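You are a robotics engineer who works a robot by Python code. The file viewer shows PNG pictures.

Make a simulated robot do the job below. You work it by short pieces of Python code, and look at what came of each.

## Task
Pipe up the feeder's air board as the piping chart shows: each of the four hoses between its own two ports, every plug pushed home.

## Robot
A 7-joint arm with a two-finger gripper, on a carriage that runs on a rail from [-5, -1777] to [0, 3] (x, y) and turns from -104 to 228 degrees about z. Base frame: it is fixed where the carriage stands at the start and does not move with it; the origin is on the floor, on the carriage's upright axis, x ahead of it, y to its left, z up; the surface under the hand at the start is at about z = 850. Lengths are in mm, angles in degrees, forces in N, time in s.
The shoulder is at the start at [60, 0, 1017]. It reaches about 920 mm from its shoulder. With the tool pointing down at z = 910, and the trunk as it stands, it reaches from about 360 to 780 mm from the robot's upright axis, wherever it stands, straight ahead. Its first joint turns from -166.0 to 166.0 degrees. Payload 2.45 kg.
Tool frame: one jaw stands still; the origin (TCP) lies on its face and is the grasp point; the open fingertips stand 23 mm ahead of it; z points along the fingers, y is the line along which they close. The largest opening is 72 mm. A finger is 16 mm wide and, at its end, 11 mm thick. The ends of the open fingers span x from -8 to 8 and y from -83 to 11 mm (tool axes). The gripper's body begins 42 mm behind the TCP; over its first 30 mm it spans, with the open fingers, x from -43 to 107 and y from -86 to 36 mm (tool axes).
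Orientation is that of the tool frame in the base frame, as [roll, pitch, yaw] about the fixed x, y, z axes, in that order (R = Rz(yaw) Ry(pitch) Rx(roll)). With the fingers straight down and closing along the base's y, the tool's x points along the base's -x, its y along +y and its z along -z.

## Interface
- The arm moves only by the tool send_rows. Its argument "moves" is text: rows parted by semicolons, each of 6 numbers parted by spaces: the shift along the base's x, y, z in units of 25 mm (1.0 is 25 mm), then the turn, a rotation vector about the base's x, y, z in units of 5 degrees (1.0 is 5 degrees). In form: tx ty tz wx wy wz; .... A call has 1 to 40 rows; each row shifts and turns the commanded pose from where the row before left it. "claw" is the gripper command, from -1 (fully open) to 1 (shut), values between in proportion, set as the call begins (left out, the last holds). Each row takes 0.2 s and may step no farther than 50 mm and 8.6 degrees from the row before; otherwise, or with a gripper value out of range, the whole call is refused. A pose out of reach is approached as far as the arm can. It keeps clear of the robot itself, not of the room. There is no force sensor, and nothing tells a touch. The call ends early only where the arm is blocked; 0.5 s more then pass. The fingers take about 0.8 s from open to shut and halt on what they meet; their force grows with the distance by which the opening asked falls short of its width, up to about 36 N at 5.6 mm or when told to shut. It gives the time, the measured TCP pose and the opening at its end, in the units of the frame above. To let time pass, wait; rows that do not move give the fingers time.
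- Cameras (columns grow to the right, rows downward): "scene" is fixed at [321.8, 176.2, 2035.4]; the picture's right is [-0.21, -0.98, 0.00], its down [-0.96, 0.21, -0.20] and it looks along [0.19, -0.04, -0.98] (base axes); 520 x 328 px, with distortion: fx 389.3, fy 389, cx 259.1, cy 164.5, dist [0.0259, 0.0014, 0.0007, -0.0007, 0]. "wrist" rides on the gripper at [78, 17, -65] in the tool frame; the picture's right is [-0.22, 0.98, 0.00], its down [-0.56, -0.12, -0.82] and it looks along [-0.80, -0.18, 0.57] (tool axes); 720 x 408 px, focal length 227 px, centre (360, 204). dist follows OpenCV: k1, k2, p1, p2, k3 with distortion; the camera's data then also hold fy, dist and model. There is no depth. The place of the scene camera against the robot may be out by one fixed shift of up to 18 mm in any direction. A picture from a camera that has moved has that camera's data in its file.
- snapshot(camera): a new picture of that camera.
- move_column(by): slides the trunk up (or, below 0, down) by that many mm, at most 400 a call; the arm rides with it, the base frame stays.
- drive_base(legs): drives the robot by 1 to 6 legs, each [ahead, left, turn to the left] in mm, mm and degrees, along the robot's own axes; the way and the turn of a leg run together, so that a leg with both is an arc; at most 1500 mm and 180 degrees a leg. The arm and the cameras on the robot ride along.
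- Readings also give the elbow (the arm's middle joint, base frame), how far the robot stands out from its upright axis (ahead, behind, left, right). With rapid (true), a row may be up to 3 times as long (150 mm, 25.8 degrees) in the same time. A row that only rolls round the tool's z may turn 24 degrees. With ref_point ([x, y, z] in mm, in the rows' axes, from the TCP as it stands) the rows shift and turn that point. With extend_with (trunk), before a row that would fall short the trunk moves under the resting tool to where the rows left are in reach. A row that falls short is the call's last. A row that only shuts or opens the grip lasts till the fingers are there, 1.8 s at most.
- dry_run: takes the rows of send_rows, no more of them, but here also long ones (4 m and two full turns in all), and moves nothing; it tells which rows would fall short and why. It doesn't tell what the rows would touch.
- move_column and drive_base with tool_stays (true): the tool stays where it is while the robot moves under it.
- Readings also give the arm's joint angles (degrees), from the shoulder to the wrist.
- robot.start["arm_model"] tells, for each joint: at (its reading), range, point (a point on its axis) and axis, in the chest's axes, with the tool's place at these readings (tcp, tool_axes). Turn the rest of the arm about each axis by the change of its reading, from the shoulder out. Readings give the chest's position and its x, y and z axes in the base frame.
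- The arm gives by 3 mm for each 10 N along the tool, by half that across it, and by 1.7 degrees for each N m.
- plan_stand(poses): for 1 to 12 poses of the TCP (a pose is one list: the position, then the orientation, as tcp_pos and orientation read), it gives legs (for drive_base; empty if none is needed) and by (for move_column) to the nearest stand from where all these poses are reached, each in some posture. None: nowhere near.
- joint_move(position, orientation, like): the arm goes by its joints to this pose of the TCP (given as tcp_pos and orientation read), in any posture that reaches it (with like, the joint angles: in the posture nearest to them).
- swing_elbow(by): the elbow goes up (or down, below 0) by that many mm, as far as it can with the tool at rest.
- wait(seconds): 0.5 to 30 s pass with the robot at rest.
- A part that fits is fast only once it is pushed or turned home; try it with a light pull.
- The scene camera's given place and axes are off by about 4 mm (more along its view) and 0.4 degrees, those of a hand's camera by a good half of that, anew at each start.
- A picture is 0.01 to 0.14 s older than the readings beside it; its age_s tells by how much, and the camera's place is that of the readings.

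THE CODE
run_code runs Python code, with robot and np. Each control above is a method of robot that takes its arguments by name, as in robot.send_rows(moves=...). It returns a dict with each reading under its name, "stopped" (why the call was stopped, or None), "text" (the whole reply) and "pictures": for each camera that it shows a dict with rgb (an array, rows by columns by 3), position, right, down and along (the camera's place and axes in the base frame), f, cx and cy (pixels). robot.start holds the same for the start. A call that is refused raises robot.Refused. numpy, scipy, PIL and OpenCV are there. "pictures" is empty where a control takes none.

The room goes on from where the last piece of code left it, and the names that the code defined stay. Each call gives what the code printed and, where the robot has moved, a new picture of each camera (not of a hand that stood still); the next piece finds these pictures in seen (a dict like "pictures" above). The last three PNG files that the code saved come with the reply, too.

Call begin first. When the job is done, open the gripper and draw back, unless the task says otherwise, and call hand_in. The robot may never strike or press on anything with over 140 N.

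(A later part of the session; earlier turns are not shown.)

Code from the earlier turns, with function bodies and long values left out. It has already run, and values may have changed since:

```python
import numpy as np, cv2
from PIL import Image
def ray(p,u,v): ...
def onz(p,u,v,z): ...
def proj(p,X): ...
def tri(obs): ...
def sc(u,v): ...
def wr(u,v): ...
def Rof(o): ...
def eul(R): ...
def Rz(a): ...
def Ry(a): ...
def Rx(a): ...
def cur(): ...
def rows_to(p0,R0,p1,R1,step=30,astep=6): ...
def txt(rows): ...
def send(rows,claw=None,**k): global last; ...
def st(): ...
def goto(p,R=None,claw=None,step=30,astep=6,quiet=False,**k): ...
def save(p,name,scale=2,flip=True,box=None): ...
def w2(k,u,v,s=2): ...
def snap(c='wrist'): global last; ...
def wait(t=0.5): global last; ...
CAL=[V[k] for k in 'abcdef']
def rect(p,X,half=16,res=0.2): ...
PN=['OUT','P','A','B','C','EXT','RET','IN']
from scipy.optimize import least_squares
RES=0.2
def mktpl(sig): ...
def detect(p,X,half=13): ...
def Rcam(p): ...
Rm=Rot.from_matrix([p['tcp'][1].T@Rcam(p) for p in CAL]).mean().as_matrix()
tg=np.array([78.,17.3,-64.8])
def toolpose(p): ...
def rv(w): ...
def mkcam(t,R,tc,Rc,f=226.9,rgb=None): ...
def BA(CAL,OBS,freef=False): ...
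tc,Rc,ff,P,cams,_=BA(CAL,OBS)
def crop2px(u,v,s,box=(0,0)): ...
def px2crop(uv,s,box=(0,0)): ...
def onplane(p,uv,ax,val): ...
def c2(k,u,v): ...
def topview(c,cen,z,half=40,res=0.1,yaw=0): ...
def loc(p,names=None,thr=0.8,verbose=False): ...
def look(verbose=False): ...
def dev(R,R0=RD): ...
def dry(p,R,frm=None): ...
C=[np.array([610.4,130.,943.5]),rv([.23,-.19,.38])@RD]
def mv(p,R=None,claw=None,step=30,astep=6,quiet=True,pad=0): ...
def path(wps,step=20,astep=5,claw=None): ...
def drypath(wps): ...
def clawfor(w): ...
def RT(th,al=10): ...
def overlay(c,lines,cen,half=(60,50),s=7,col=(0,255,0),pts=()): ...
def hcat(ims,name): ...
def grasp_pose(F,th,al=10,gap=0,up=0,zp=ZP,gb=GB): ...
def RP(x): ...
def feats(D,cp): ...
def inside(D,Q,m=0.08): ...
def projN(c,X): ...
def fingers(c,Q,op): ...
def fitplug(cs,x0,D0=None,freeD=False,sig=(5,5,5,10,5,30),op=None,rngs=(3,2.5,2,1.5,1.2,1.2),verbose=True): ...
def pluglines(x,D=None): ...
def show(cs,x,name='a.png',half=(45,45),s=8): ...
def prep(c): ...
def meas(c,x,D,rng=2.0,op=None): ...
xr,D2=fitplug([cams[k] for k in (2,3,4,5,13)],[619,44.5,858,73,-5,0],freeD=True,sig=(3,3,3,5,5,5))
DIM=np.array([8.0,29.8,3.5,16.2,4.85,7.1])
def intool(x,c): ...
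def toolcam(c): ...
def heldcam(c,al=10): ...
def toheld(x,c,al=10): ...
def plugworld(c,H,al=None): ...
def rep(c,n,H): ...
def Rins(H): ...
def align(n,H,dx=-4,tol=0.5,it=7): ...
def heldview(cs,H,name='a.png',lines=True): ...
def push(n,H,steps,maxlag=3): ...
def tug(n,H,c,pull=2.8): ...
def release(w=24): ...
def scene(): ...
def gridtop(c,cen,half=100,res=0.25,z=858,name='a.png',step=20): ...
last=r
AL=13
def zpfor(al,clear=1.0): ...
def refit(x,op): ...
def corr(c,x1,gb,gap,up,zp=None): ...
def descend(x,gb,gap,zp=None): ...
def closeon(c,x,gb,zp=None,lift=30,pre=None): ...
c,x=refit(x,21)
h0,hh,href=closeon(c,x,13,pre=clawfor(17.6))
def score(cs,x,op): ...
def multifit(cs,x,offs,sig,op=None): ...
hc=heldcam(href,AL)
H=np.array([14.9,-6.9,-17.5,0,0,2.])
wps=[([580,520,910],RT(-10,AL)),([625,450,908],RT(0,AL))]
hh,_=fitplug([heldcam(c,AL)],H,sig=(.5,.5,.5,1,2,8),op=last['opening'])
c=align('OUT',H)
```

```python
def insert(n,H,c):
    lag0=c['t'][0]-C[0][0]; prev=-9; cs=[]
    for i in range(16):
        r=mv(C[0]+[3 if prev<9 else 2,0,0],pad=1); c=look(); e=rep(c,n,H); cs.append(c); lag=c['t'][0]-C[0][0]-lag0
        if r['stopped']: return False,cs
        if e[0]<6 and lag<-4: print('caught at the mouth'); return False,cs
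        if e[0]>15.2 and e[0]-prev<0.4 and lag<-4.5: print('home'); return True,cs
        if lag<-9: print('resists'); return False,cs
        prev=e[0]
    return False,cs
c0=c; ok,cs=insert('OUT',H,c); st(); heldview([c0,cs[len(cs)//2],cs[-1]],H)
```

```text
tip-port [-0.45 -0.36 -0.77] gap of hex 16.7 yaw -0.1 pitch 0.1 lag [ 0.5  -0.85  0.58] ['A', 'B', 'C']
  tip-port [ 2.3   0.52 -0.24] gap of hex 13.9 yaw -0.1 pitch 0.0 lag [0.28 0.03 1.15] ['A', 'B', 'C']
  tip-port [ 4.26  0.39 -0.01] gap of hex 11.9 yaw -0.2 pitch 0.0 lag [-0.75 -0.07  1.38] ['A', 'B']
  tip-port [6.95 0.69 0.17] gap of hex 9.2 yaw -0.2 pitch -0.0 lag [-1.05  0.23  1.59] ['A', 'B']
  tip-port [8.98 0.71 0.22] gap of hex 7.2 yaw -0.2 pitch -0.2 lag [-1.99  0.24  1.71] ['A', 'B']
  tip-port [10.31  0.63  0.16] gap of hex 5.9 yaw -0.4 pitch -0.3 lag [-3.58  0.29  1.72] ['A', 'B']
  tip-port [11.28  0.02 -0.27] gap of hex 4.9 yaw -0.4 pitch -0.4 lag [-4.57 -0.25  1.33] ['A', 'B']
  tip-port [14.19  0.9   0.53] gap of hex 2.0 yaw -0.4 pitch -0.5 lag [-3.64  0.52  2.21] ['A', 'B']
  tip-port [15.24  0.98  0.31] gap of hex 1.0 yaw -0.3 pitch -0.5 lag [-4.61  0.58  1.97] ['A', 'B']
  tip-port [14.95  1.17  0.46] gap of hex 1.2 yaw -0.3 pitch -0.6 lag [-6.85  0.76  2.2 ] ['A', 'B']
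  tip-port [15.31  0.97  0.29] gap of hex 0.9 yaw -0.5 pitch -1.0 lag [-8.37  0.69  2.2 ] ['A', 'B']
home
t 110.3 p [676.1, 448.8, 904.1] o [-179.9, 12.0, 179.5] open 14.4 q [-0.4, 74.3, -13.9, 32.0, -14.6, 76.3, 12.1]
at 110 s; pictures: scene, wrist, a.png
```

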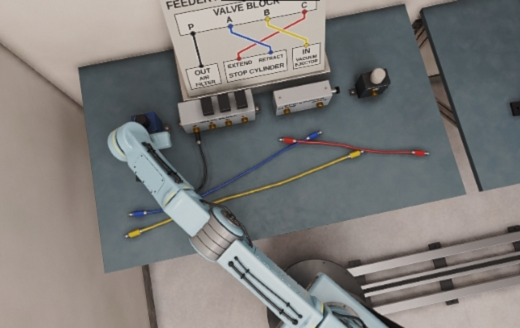

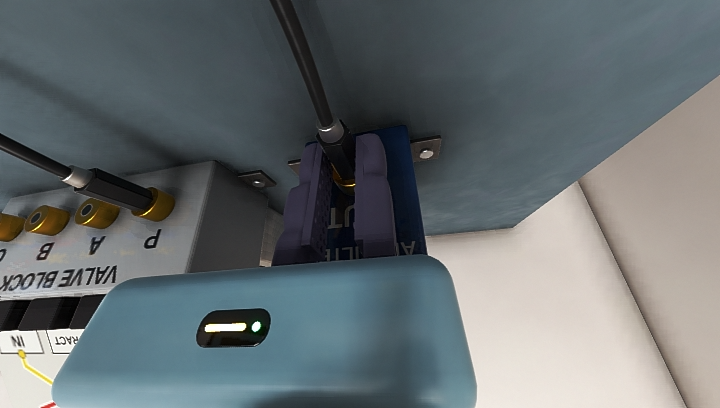

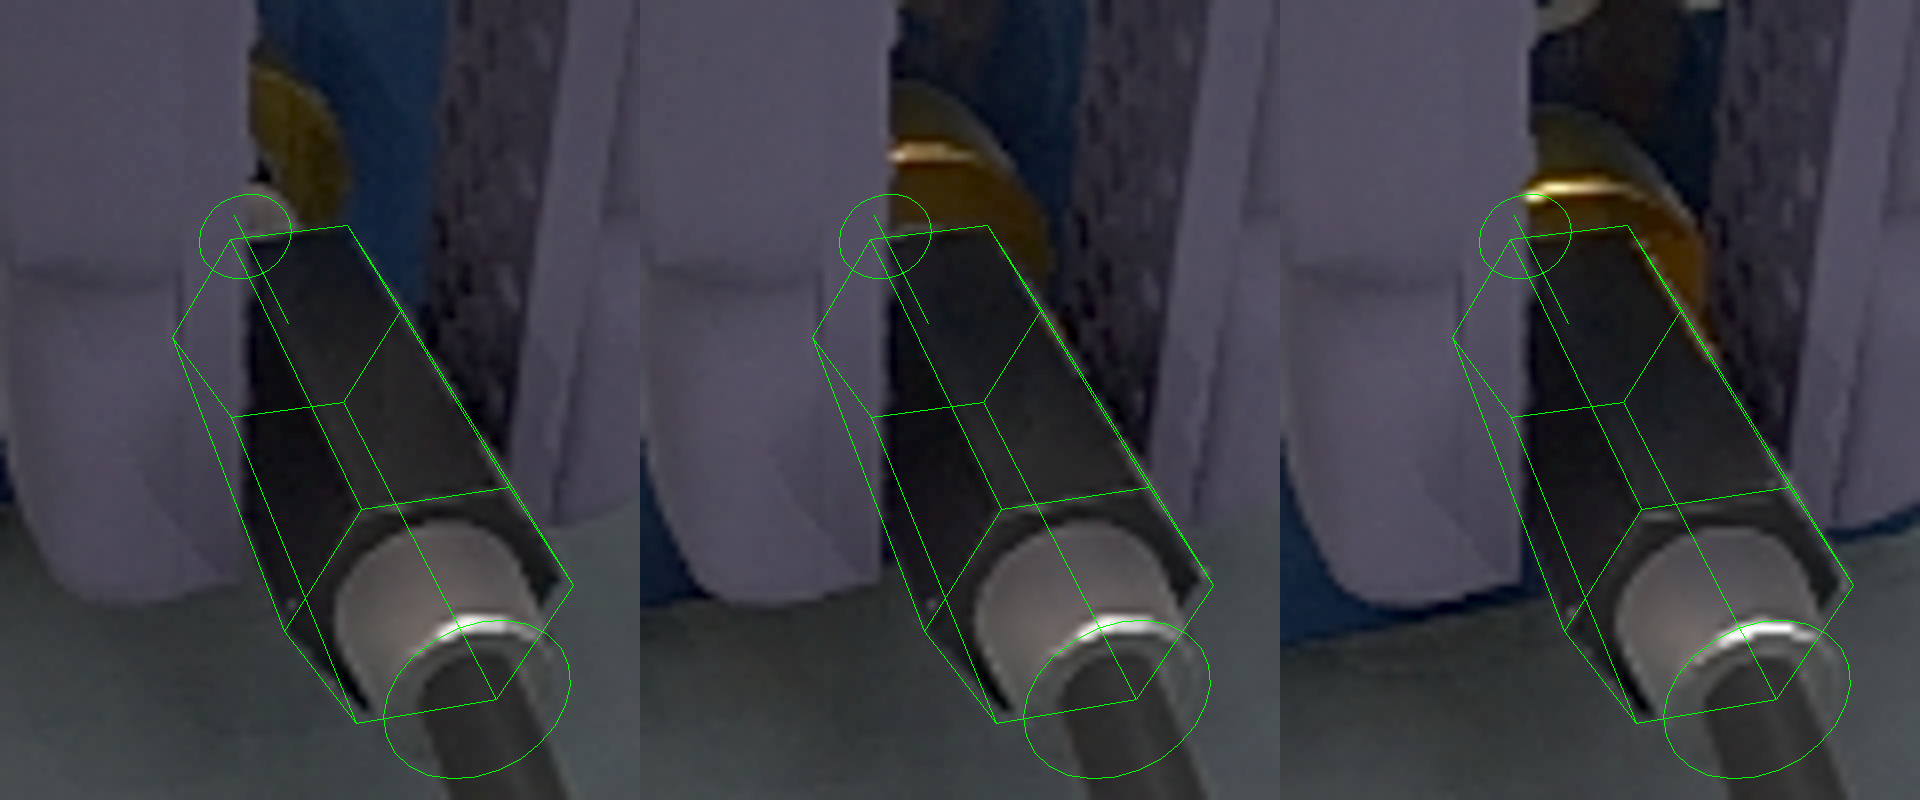

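```python
ok,cp=tug('OUT',H,cs[-1]); print(ok)
Fw,_=plugworld(cp,H)
if P['OUT'][0]-Fw[0]<1.8:
    release(); st()
    mv([625,375,945],RT(15,5),claw=clawfor(60),pad=1); c=look(True); cS=c
    xs=[]
    for n in ('OUT','P'):
        x,_=fitplug([c],np.r_[P[n],0,0,0],sig=(1.5,.2,.2,1,1,10),op=60); print(n,x[:3]-P[n]); xs.append(x)
    hcat([overlay(c,[],x[:3]-[10,0,0],(45,45),9) for x in xs],'a.png')
```

```text
tip-port [15.18  1.05 -0.1 ] gap of hex 1.0 yaw -0.1 pitch -0.2 lag [-0.41  0.54  1.4 ] ['A', 'B']
pull:
  tip-port [15.52  0.72 -0.07] gap of hex 0.7 yaw -0.0 pitch 0.2 lag [2.6  0.19 1.23] ['A', 'B']
  tip-port [15.17  1.14  0.14] gap of hex 1.0 yaw -0.1 pitch 0.0 lag [-1.29  0.64  1.5 ] ['A', 'B']
True
t 116.3 p [638.6, 451.5, 952.6] o [-179.9, 13.1, 180.0] open 24.6 q [-4.6, 61.9, -14.0, 51.1, -13.1, 67.3, 16.1]
loc ['A', 'B', 'C'] corr [-0.03  0.3  -0.77] cost 2.3
fit [690.91 440.83 886.73   0.23   0.56  -0.65] sd [0.34 0.14 0.18 0.32 0.45 1.45] n [75] rms 0.71 
OUT [-1.17  0.02 -0.03]
fit [691.23 300.86 886.74   0.48   0.59   2.05] sd [0.41 0.12 0.18 0.38 0.52 0.83] n [72] rms 0.64 
P [-0.24  0.09 -0.07]
at 117 s; pictures: scene, wrist, a.png
```

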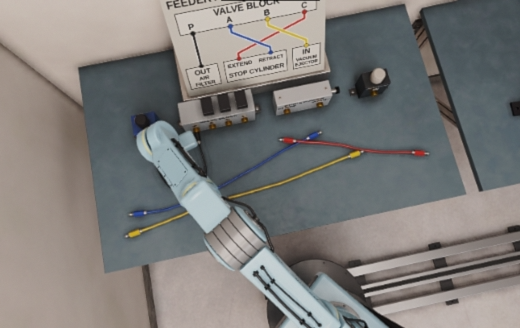

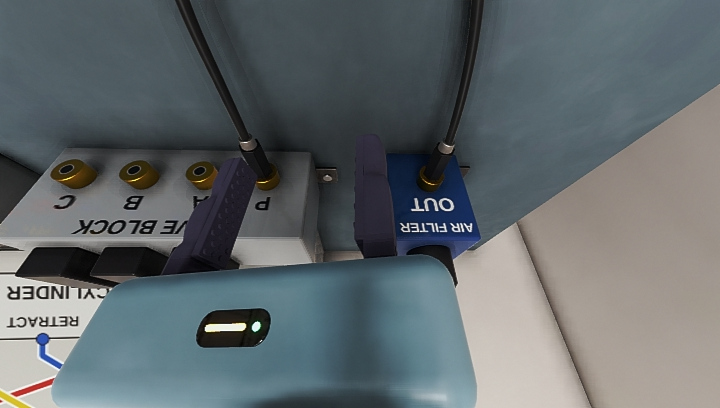

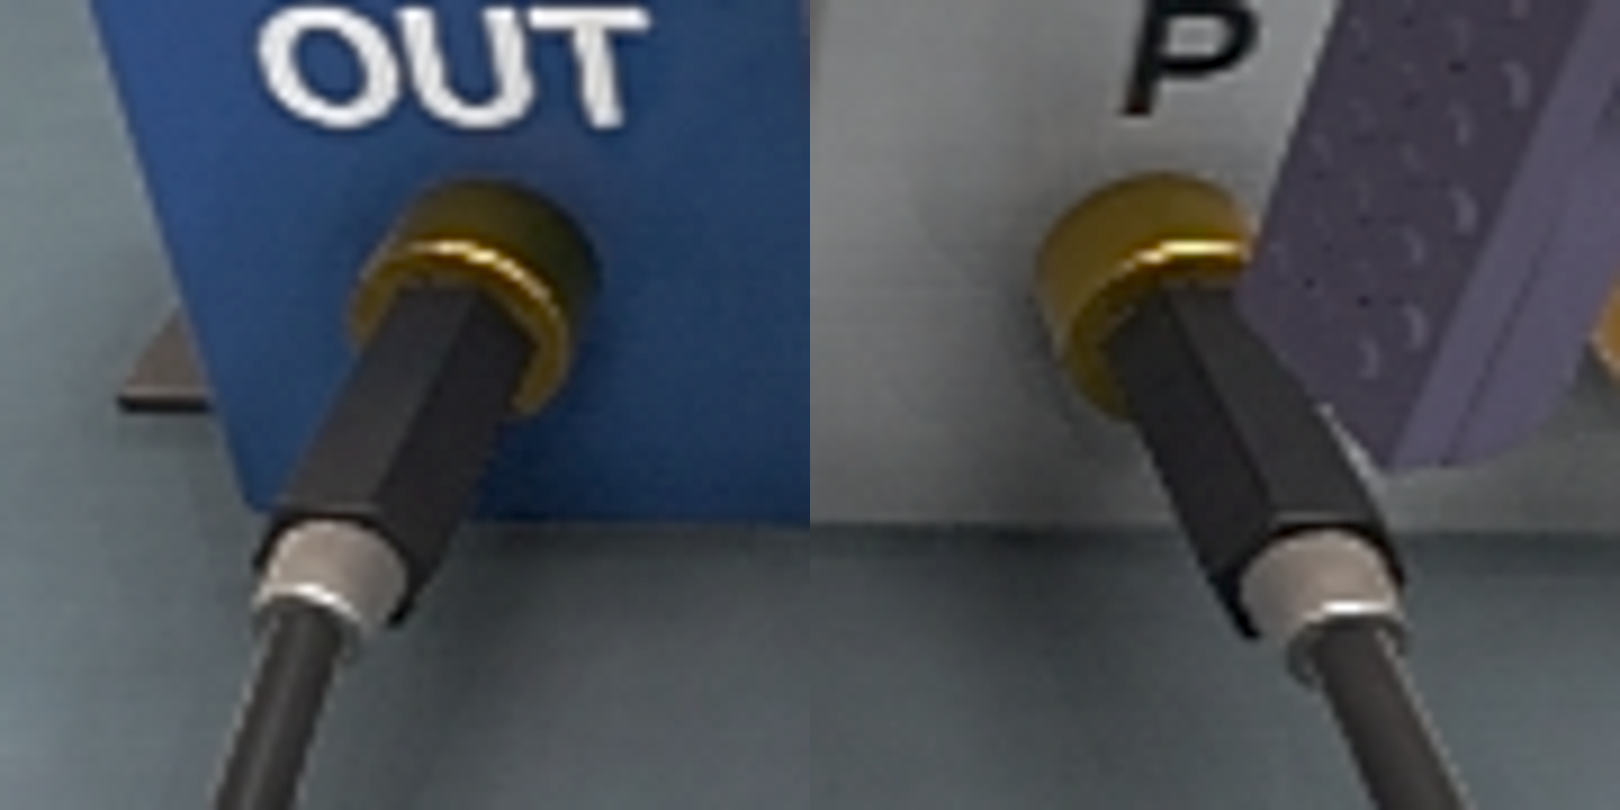

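```python
R=RT(-85,0)
wps=[([620,380,955],RT(-40,0)),([660,385,938],R)]
if drypath(wps):
    path(wps,20,7); c1=look(True)
    mv([660,245,938],R,pad=1); c2=look(True)
    hcat([overlay(c1,[],P['OUT'],(45,45),9),overlay(c2,[],P['P'],(45,45),9)],'a.png')
```

```text
dry: every row is in reach
t 120.8 p [659.1, 385.3, 938.1] o [-179.8, -0.1, 95.0] open 60.1 q [-1.2, 67.9, -29.6, 43.4, 2.8, 87.8, 77.5]
at 122 s; pictures: scene, wrist, a.png
```

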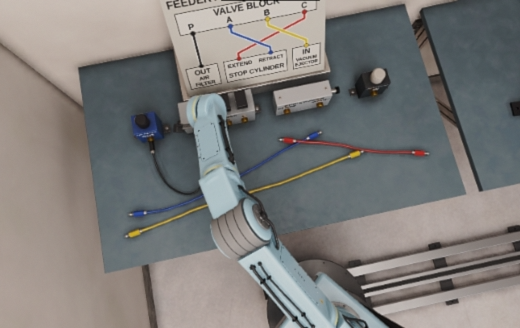

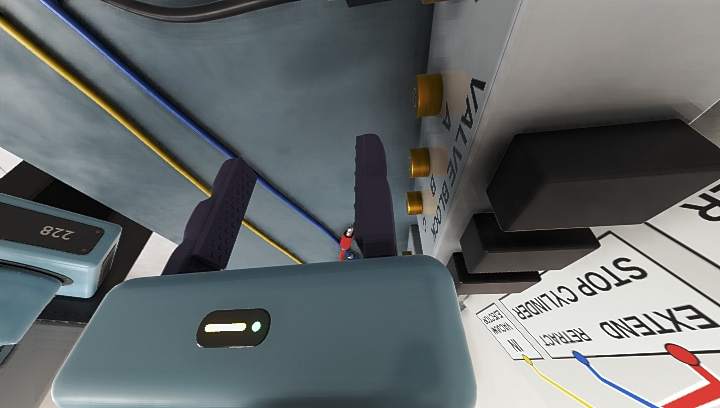

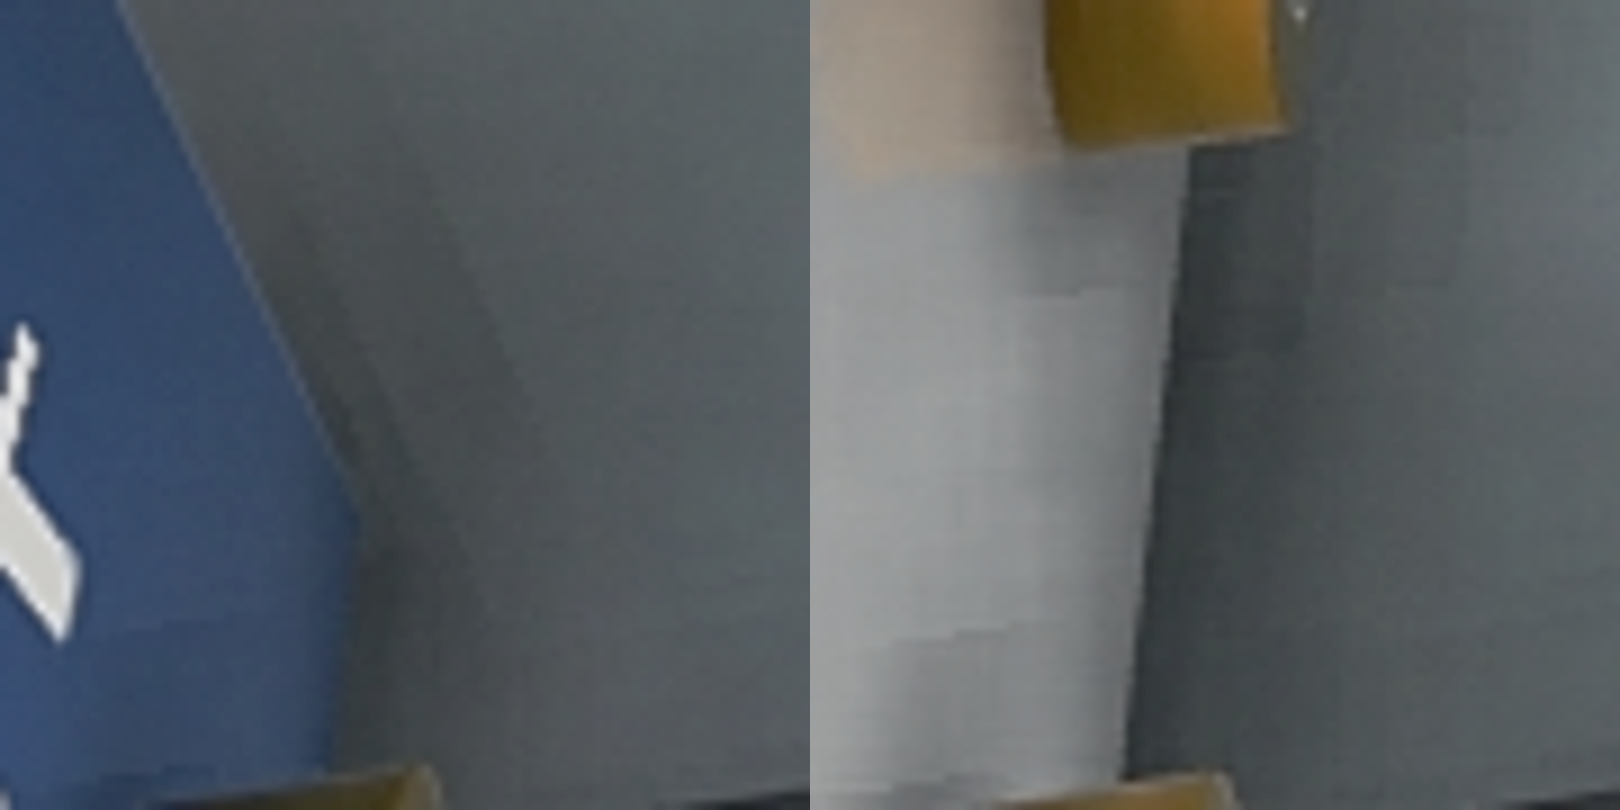

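```python
mv([660,270,938],R,pad=1); c2=look(True)
wps=[([660,410,938],R)]
if drypath(wps):
    path(wps,20,7); c1=look(True)
    hcat([overlay(c1,[],P['OUT']-[12,0,0],(60,40),7),overlay(c2,[],P['P']-[12,0,0],(60,40),7)],'a.png')
```

```text
dry: every row is in reach
t 124.9 p [660.2, 410.1, 936.1] o [-179.8, 0.1, 95.2] open 60.1 q [-1.1, 71.8, -29.8, 34.1, 0.7, 93.8, 79.0]
at 125 s; pictures: scene, wrist, a.png
```

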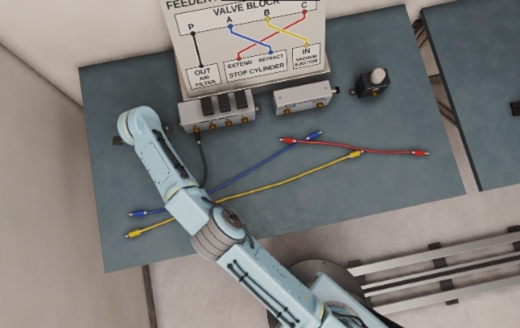

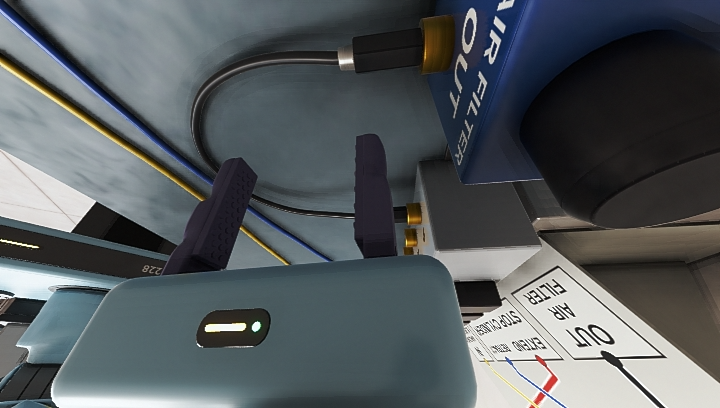

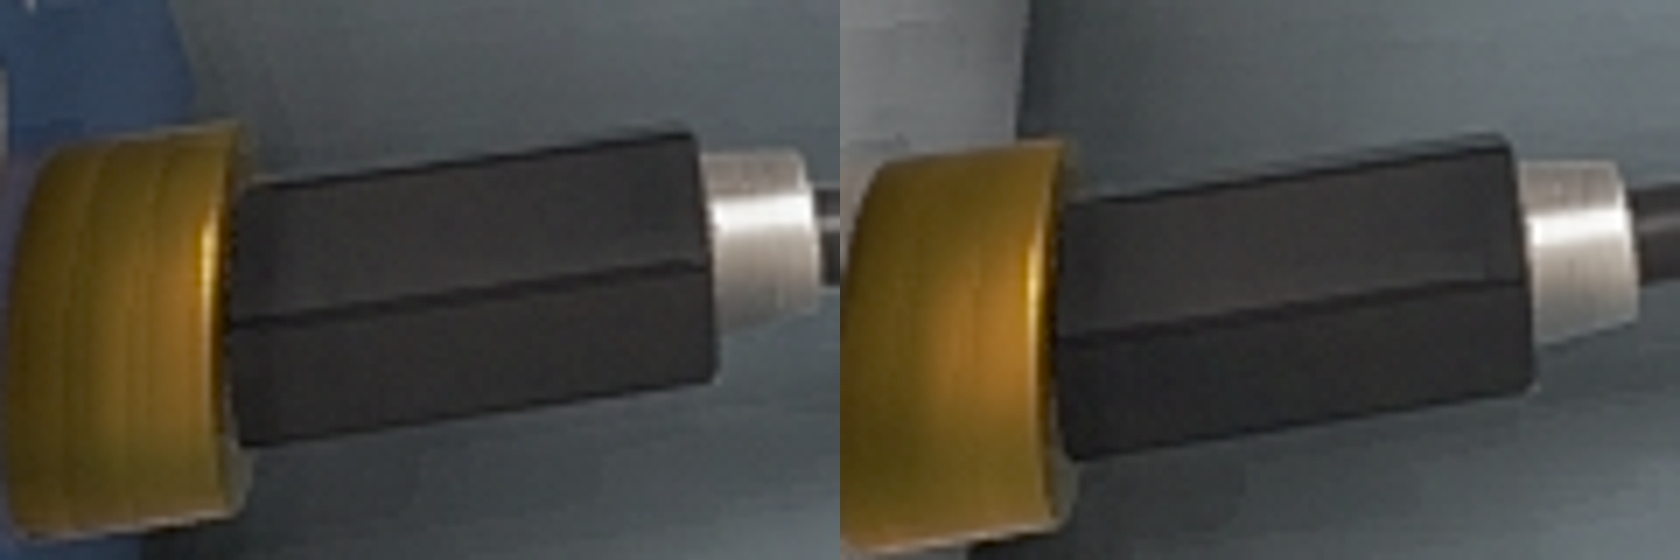

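```python
path([([600,360,965],RT(-40,0)),([600,215,945],RT(0,5))],25,7,claw=-1)
NEW=[snap()]
for p,R in [([625,60,940],RT(0,5)),([625,-60,935],RT(0,8)),([620,-140,935],RT(20,8)),([630,-215,930],RT(0,8)),([620,-300,935],RT(0,8)),([610,-190,950],RT(-35,0)),([520,-290,975],RT(-20,0)),([540,-60,975],RT(0,0))]:
    mv(p,R,step=25,pad=1); NEW.append(snap())
st()
NC=[loc(p,verbose=True) for p in NEW]
def face(c,y0,y1,x=702.5,z0=870,z1=940,res=0.35):
    Y,Z=np.meshgrid(np.arange(y0,y1,-res),np.arange(z1,z0,-res)); Q=np.stack([np.full_like(Y,x),Y,Z],-1)-c['position']
    d=Q@c['along']; return cv2.remap(c['rgb'],(c['cx']+c['f']*(Q@c['right'])/d).astype(np.float32),(c['cy']+c['f']*(Q@c['down'])/d).astype(np.float32),cv2.INTER_CUBIC)
Image.fromarray(np.vstack([face(cams[14],490,0,704),face(cams[5],340,-150,703),face(NC[2],150,-340,702),face(NC[5],150,-340,701)])).save('a.png')
hcat([gridtop(NC[-1],(590,0),110,0.27,name=None),gridtop(NC[-2],(520,-280),130,0.32,name=None)],'b.png')
```

```text
t 127.9 p [599.8, 214.8, 945.0] o [179.9, 5.2, -180.0] open 71.8 q [14.0, 43.8, -8.5, 90.9, -5.8, 47.5, 0.6]
t 141.1 p [540.1, -60.6, 975.1] o [-180.0, 0.2, -179.9] open 71.8 q [45.3, 33.8, -5.0, 104.5, -8.6, 48.5, -27.6]
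loc ['A', 'C'] corr [ 0.42 -0.39 -0.38] cost 1.9
loc ['A', 'B', 'C', 'EXT'] corr [-0.99  0.37 -0.23] cost 4.0
loc ['EXT', 'RET', 'IN'] corr [-0.19 -0.24  0.94] cost 3.4
loc ['EXT', 'RET', 'IN'] corr [-0.57  0.95  0.26] cost 6.3
loc ['RET', 'IN'] corr [ 0.18  0.95 -0.25] cost 3.0
loc ['RET', 'IN'] corr [-0.62  1.22  0.19] cost 5.9
loc ['RET'] corr [-0.11  0.65  0.12] cost 1.3
loc ['RET', 'IN'] corr [-0.74  0.47  0.36] cost 3.6
loc ['B', 'C', 'EXT', 'IN'] corr [-0.32  0.15  0.15] cost 0.6
at 141 s; pictures: scene, wrist, a.png, b.png
```

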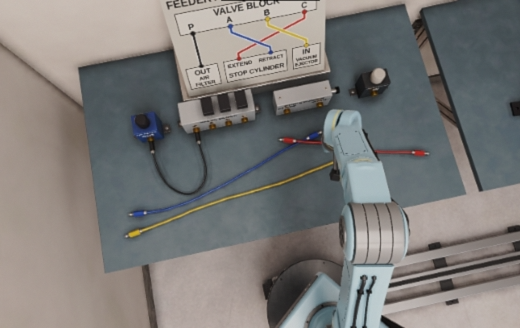

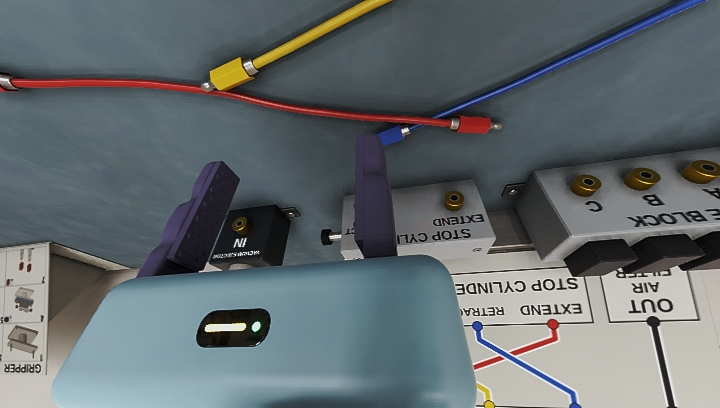

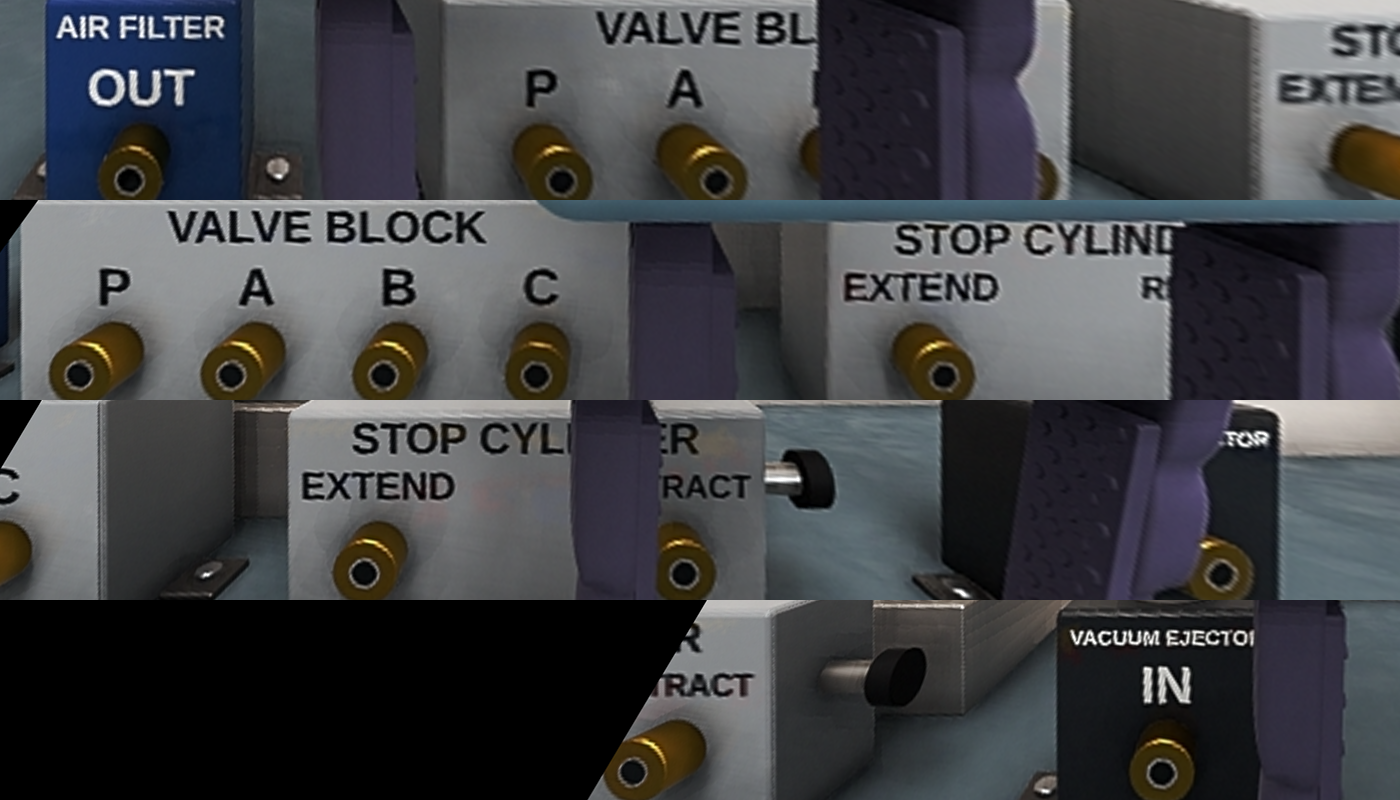

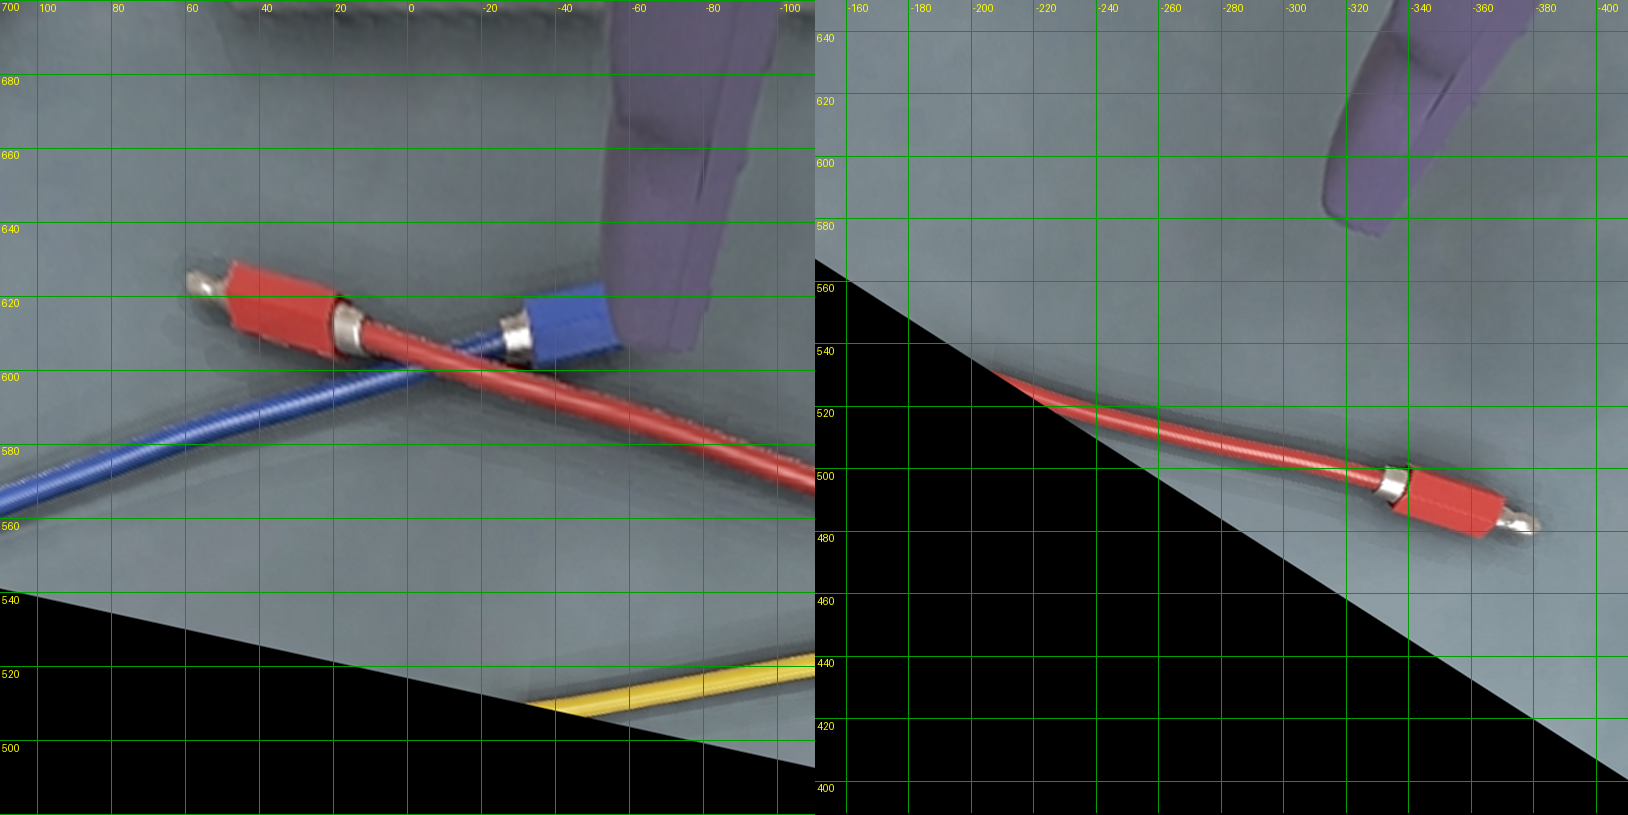

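```python
ALLP=CAL+NEW; ALLC=list(cams)+NC
def rect2(c,X,hy,hz,res=RES):
    Y,Z=np.meshgrid(-np.arange(-hy,hy+1e-6,res),-np.arange(-hz,hz+1e-6,res))
    Q=np.stack([np.zeros_like(Y),Y,Z],-1)+X-c['position']; d=Q@c['along']
    return cv2.remap(cv2.cvtColor(np.ascontiguousarray(c['rgb']),cv2.COLOR_RGB2GRAY),(c['cx']+c['f']*(Q@c['right'])/d).astype(np.float32),(c['cy']+c['f']*(Q@c['down'])/d).astype(np.float32),cv2.INTER_CUBIC).astype(np.float32)
fx=lambda y:702.2+0.0047*y
TX={'tP':(5,300.5,909.5,9,8),'tA':(5,250.5,909.5,9,8),'tB':(5,200.5,909.5,9,8),'tC':(5,150.5,909.5,9,8),'tOUT':(14,440.5,909.5,20,8),
    'tVAL':(5,262,930.5,14,7),'tOCK':(5,187,930.5,16,7),'tEXT':(17,30,910,14,7),'tEND':(17,3,910,14,7),'tSTO':(17,10,926.5,16,7),'tRAC':(20,-99,910,14,6),'tRET':(3,-70,910,13,6),'tCYL':(3,-42,926.5,16,7),'tIN':(20,-258,910,11,8)}
TPL={}
for n,(k,y,z,hy,hz) in TX.items():
    P[n]=np.array([fx(y),y,z]); TPL[n]=(rect2(ALLC[k],P[n],hy,hz),hy,hz)
_detect=detect
def det(c,n):
    X=P[n]
    if n not in TPL: return _detect(c,X)
    T,hy,hz=TPL[n]; v=X-c['position']; dist=v@c['along']
    if dist<20 or v[0]/np.linalg.norm(v)<0.3: return None
    for a in (1,-1):
        for b in (1,-1):
            uv=proj(c,X+[0,a*hy,b*hz])
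            if not(2<uv[0]<718 and 2<uv[1]<406): return None
    M=cv2.matchTemplate(rect2(c,X,hy+4,hz+4),T,cv2.TM_CCOEFF_NORMED)
    j,i=np.unravel_index(M.argmax(),M.shape)
    if not(0<i<M.shape[1]-1 and 0<j<M.shape[0]-1): return None
    di=.5*(M[j,i-1]-M[j,i+1])/(M[j,i-1]-2*M[j,i]+M[j,i+1]); dj=.5*(M[j-1,i]-M[j+1,i])/(M[j-1,i]-2*M[j,i]+M[j+1,i])
    return proj(c,X+np.array([0,-(i+di-(M.shape[1]-1)/2)*RES,-(j+dj-(M.shape[0]-1)/2)*RES])),float(M.max())-0.07
LN=PN+list(TX)
OB=[]
for k,c in enumerate(ALLC):
    for n in LN:
        if k>=15 and n in('P','OUT'): continue
        d=det(c,n)
        if d and d[1]>0.8: OB.append((k,n,d[0]))
print({n:sum(o[1]==n for o in OB) for n in LN})
TP=[toolpose(p) for p in ALLP]; K=len(ALLP); NL=len(LN); Pi={n:P[n].copy() for n in LN}
def unpack(x):
    t_=tg+x[:3]; R_=Rm@rv(x[3:6]); Q={n:Pi[n]+x[6+3*i:9+3*i] for i,n in enumerate(LN)}; d=x[6+3*NL:].reshape(K,6)
    return t_,R_,Q,[mkcam(TP[k][0]+d[k,:3],rv(d[k,3:])@TP[k][1],t_,R_,226.9,ALLP[k]['rgb']) for k in range(K)],d
def fun(x):
    t_,R_,Q,cs_,d=unpack(x)
    return np.r_[np.concatenate([(proj(cs_[k],Q[n])-uv)/0.1 for k,n,uv in OB]),(d[:,:3]/0.6).ravel(),(d[:,3:]/0.06).ravel(),x[:3]/2.5,x[3:6]/0.3,x[6:6+3*NL]/10]
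x0=np.zeros(6+3*NL+6*K); x0[:3]=tc-tg
r=least_squares(fun,x0,loss='soft_l1',f_scale=2,max_nfev=25)
t_,R_,Q,cs_,d=unpack(r.x); print('px rms',np.sqrt(np.mean(r.fun[:2*len(OB)]**2))*.1,'mount',r.x[:6],'old',tc-tg)
for n in LN: print(n,Q[n],Q[n]-Pi[n])
```

```text
{'OUT': 5, 'P': 12, 'A': 11, 'B': 11, 'C': 14, 'EXT': 12, 'RET': 9, 'IN': 7, 'tP': 13, 'tA': 12, 'tB': 13, 'tC': 14, 'tOUT': 5, 'tVAL': 10, 'tOCK': 11, 'tEXT': 9, 'tEND': 9, 'tSTO': 10, 'tRAC': 10, 'tRET': 6, 'tCYL': 7, 'tIN': 8}
px rms 0.027437393311435018 mount [-2.34  0.59 -1.52  0.13  0.03 -0.11] old [-2.36  0.83 -1.15]
OUT [691.76 440.95 886.9 ] [-0.32  0.14  0.14]
P [691.4 300.9 886.9] [-0.08  0.12  0.09]
A [691.24 250.88 886.95] [-0.06  0.09  0.1 ]
B [691.   200.85 887.05] [-0.01  0.04  0.07]
C [690.87 150.86 887.06] [0.06 0.01 0.04]
EXT [690.49  17.84 887.11] [ 0.2  -0.16 -0.01]
RET [690.08 -86.12 887.22] [ 0.51 -0.35 -0.24]
IN [ 689.39 -258.98  887.36] [ 0.59 -0.68 -0.24]
tP [703.72 300.76 909.57] [0.11 0.26 0.07]
tA [703.55 250.7  909.58] [0.17 0.2  0.08]
tB [703.37 200.66 909.48] [ 0.23  0.16 -0.02]
tC [703.19 150.57 909.44] [ 0.29  0.07 -0.06]
tOUT [704.2  440.69 909.53] [-0.08  0.19  0.03]
tVAL [703.59 262.19 930.57] [0.15 0.19 0.07]
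tOCK [703.31 187.11 930.55] [0.23 0.11 0.05]
tEXT [702.82  29.98 909.95] [ 0.48 -0.02 -0.05]
tEND [702.72   2.9  909.93] [ 0.51 -0.1  -0.07]
tSTO [702.74   9.88 926.49] [ 0.49 -0.12 -0.01]
tRAC [702.34 -99.31 909.78] [ 0.61 -0.31 -0.22]
tRET [702.48 -70.23 909.73] [ 0.61 -0.23 -0.27]
tCYL [702.56 -42.18 926.34] [ 0.56 -0.18 -0.16]
tIN [ 701.72 -258.66  909.76] [ 0.73 -0.66 -0.24]
at 141 s; pictures: none, as the robot has not moved
```

```python
tc,Rc=t_,R_; P.update(Q); ALLC=cs_; FILLED={'P','OUT'}; TH0=-0.2
def loc(p,verbose=False):
    t,R=toolpose(p); c=mkcam(t,R,tc,Rc,226.9,p['rgb']); ob=[]
    for n in LN:
        if n in FILLED: continue
        d=det(c,n)
        if d and d[1]>0.8: ob.append((n,d[0]))
    if ob:
        def fun(x):
            cc=mkcam(t+x[:3],rv(x[3:])@R,tc,Rc)
            e=np.concatenate([(proj(cc,P[n])-uv)/0.12 for n,uv in ob])
            return np.r_[np.sign(e)*2*np.sqrt(np.log1p(e*e/4)) if rob else e,x[:3]/0.7,x[3:]/0.06]
        rob=False; r=least_squares(fun,np.zeros(6)); rob=True; r=least_squares(fun,r.x); x=r.x
        c=mkcam(t+x[:3],rv(x[3:])@R,tc,Rc,226.9,p['rgb'])
        if verbose: print('loc',[n for n,_ in ob],'corr',x[:3],'cost %.1f'%(2*r.cost))
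    c['n']=len(ob); return c
AL=10
x,_=fitplug([ALLC[k] for k in (16,17,23)],xr,sig=(3,3,3,5,5,5))
p,R=grasp_pose(x[:3]-8*RP(x)[:,0],x[3],AL,gap=2.5,up=45,zp=17.5,gb=0)
wps=[([570,0,965],RT(45,5)),(p+[0,0,20],R),(p,R)]
if drypath(wps): path(wps,20,7,claw=clawfor(26))
c=look(True); print(c['t']-C[0],dev(c['R'],C[1]))
x,_=fitplug([c,ALLC[16],ALLC[17]],x,sig=(3,3,3,5,5,5),op=26); intool(x,c)
show([c,ALLC[16]],x)
```

```text
fit [619.19  44.26 857.73  70.49  -5.11   3.59] sd [0.05 0.04 0.08 0.12 0.16 0.42] n [80, 67, 87] rms 0.58 
dry: every row is in reach
t 143.9 p [606.1, 37.3, 921.4] o [-179.9, 9.9, -109.4] open 25.9 q [53.4, 45.5, 19.3, 95.6, -18.3, 43.7, -78.6]
loc ['EXT', 'tC', 'tEXT', 'tEND', 'tSTO'] corr [-0.15  0.7  -0.8 ] cost 3.7
[0.3  0.78 0.68] [-0.17 -0.04  0.03]
fit [619.19  44.27 857.72  70.47  -5.15   4.57] sd [0.05 0.04 0.07 0.1  0.13 0.38] n [86, 80, 67] rms 0.57 
in tool: front [  0.86 -10.37  64.45] axis [-0.966, -0.001, 0.259] tilt -15.0 yaw -0.0 at x=0: [  0.   -10.37  64.68]
at 144 s; pictures: scene, wrist, a.png
```

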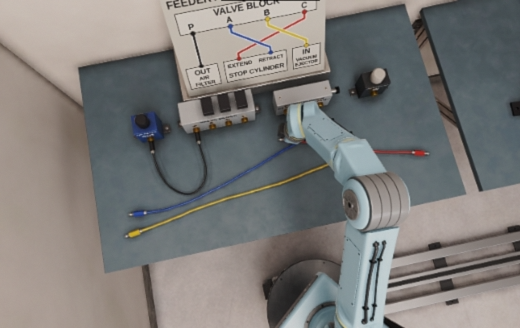

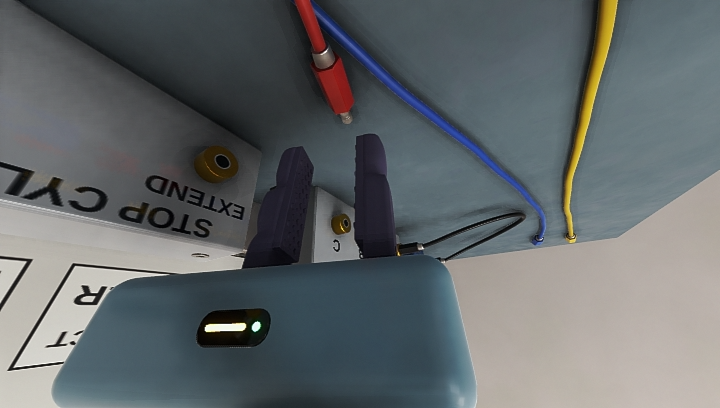

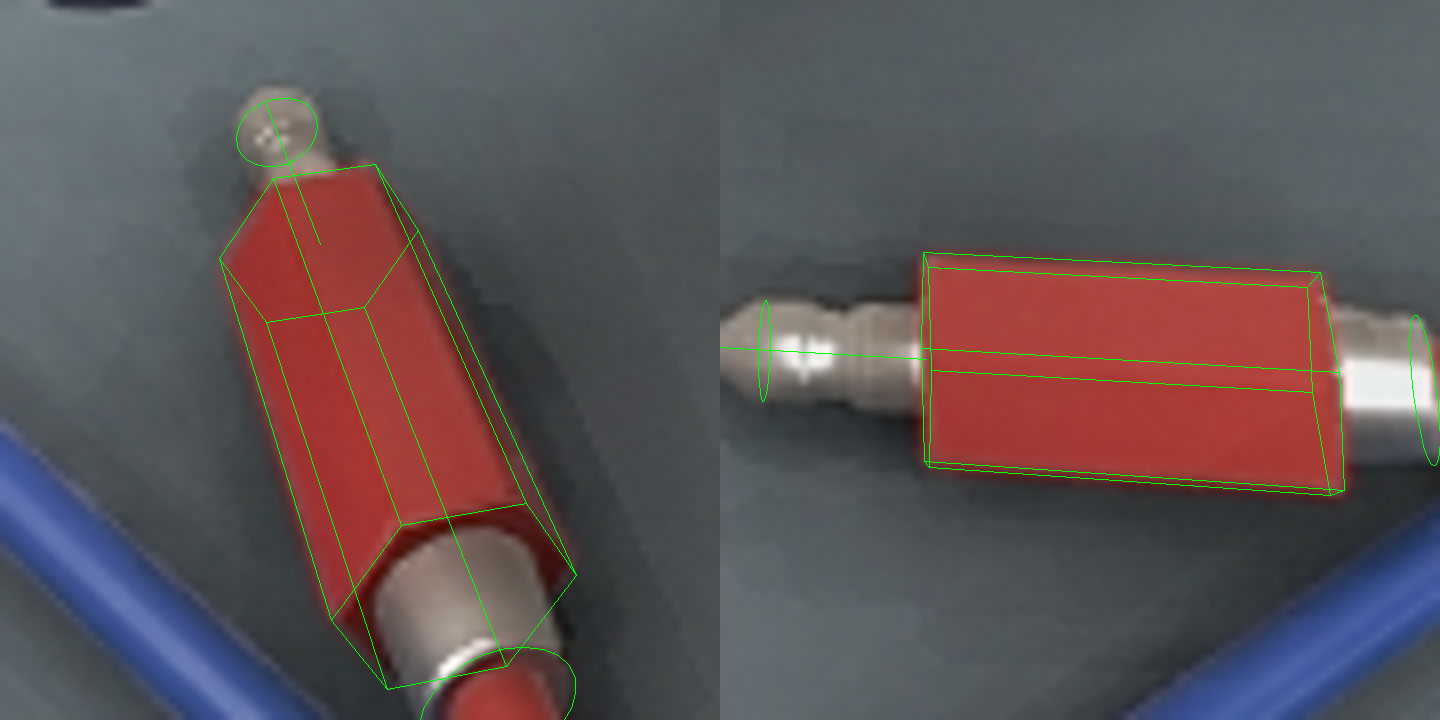

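```python
c,x=descend(x,8,2.5,zp=18.0); st()
```

```text
fit [619.14  44.2  857.78  70.64  -5.11   2.87] sd [0.17 0.23 0.21 0.16 0.2  0.63] n [83] rms 0.64 
in tool: front [ -6.36 -10.99  35.41] axis [-0.966, 0.004, 0.259] tilt -15.0 yaw 0.2 at x=0: [  0.   -11.02  33.71]
move [  0.96   0.94 -13.84]
fit [619.29  44.32 857.86  70.78  -5.12   0.27] sd [0.21 0.26 0.21 0.21 0.21 0.73] n [66] rms 0.68 
in tool: front [-7.27 -9.91 20.35] axis [-0.966, 0.007, 0.259] tilt -15.0 yaw 0.4 at x=0: [ 0.   -9.96 18.4 ]
left [-0.62 -0.32 -0.34]
t 146.3 p [606.5, 37.5, 877.4] o [-179.8, 9.9, -109.5] open 25.9 q [52.8, 50.0, 18.2, 96.0, -17.9, 38.1, -76.8]
at 146 s; pictures: scene, wrist, a.png
```

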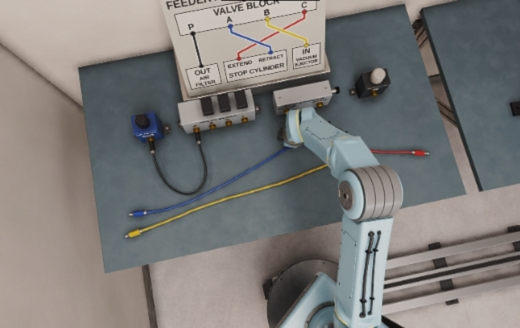

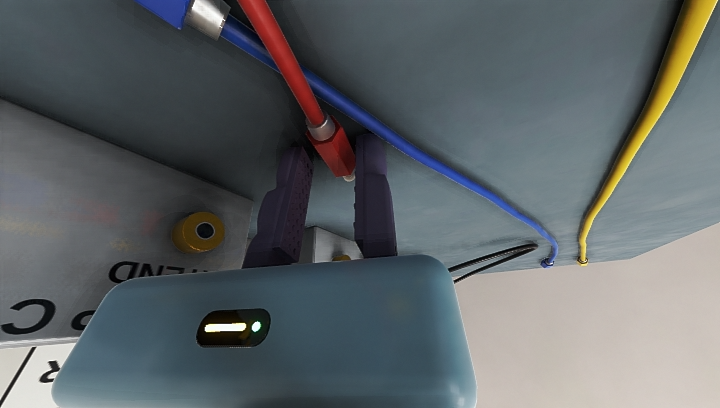

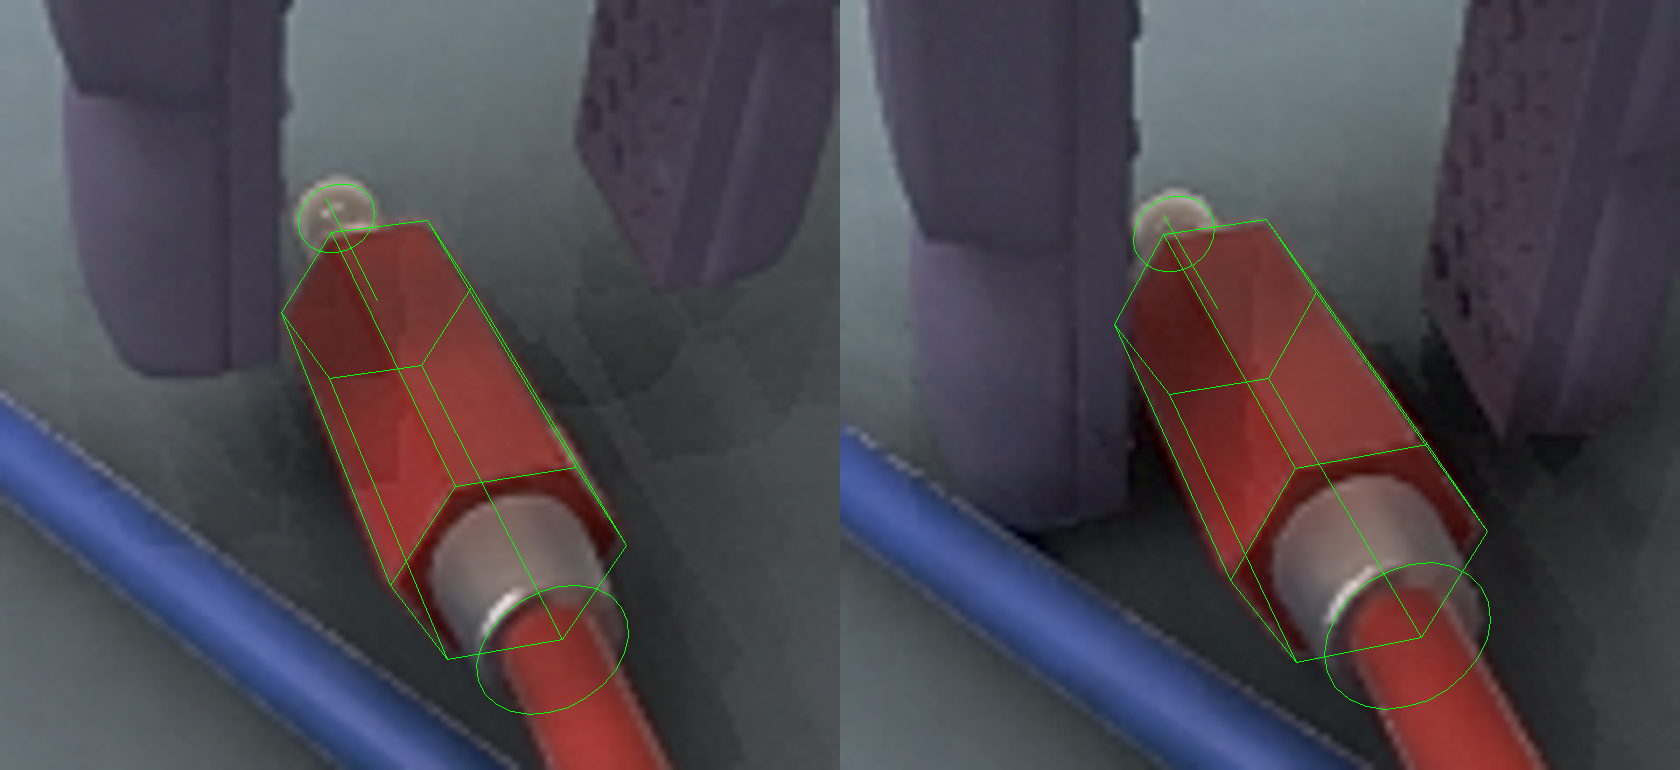

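```python
def closeon(c,x,gb,zp=None,lift=30):
    d=corr(c,x,gb,0.7,0,zp); print('shift',d)
    mv(C[0]+d,step=4,pad=1)
    c1=look(); x1=multifit([c1],x,[(0,0,0),(-3,0,0),(3,0,0)],(1.5,1.5,.25,1.5,.5,3),last['opening']); intool(x1,c1)
    h0=toheld(x1,c1,AL); print('before closing',h0)
    if last['opening']>23: send([np.zeros(6)]*2,claw=clawfor(19))
    send([np.zeros(6)]*4,claw=1); st()
    c2=look()
    mv(C[0]+[0,0,lift],step=10,pad=1); st()
    c3=look(); h=h0.copy(); h[1]=-6.95; h[3]=0
    hh=multifit([heldcam(c3,AL)],h,[(0,0,0),(-2,0,0),(0,0,0,0,0,25)],(.7,.3,.5,.7,1.5,5),last['opening'])
    hcat([overlay(heldcam(k,AL),pluglines(v),hh[:3]-[12,0,0],(40,50),7) for k,v in ((c1,h0),(c2,hh),(c3,hh))],'a.png')
    return h0,hh,c3
h0,hh,href=closeon(c,x,15.5,zp=17.4)
```

```text
shift [-1.34 -7.87 -0.26]
  48.7 [617.9   44.39 857.43  71.47  -4.9   -0.46]
  48.4 [617.51  43.75 857.83  71.26  -5.15  -0.32]
  41.7 [616.91  42.22 858.15  71.39  -4.73  -0.14]
in tool: front [-15.5   -8.31  22.51] axis [-0.967, 0.018, 0.256] tilt -14.8 yaw 1.0 at x=0: [-0.   -8.59 18.41]
before closing [ 19.17  -8.31 -19.47   1.02  -4.81  -0.34]
t 149.5 p [603.8, 28.8, 876.3] o [-179.8, 9.9, -109.5] open 14.5 q [53.8, 49.8, 18.4, 96.3, -18.0, 38.0, -77.6]
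t 150.5 p [606.3, 29.8, 906.2] o [-179.9, 9.9, -109.5] open 14.5 q [54.2, 46.9, 19.1, 95.9, -18.3, 41.9, -78.7]
  34.9 [ 18.84  -7.21 -19.34   1.22  -4.93   0.76]
  31.8 [ 16.92  -7.19 -19.01   1.19  -4.58   0.84]
  15.8 [ 19.44  -6.71 -19.59   0.1   -2.49  20.94]
at 151 s; pictures: scene, wrist, a.png
```

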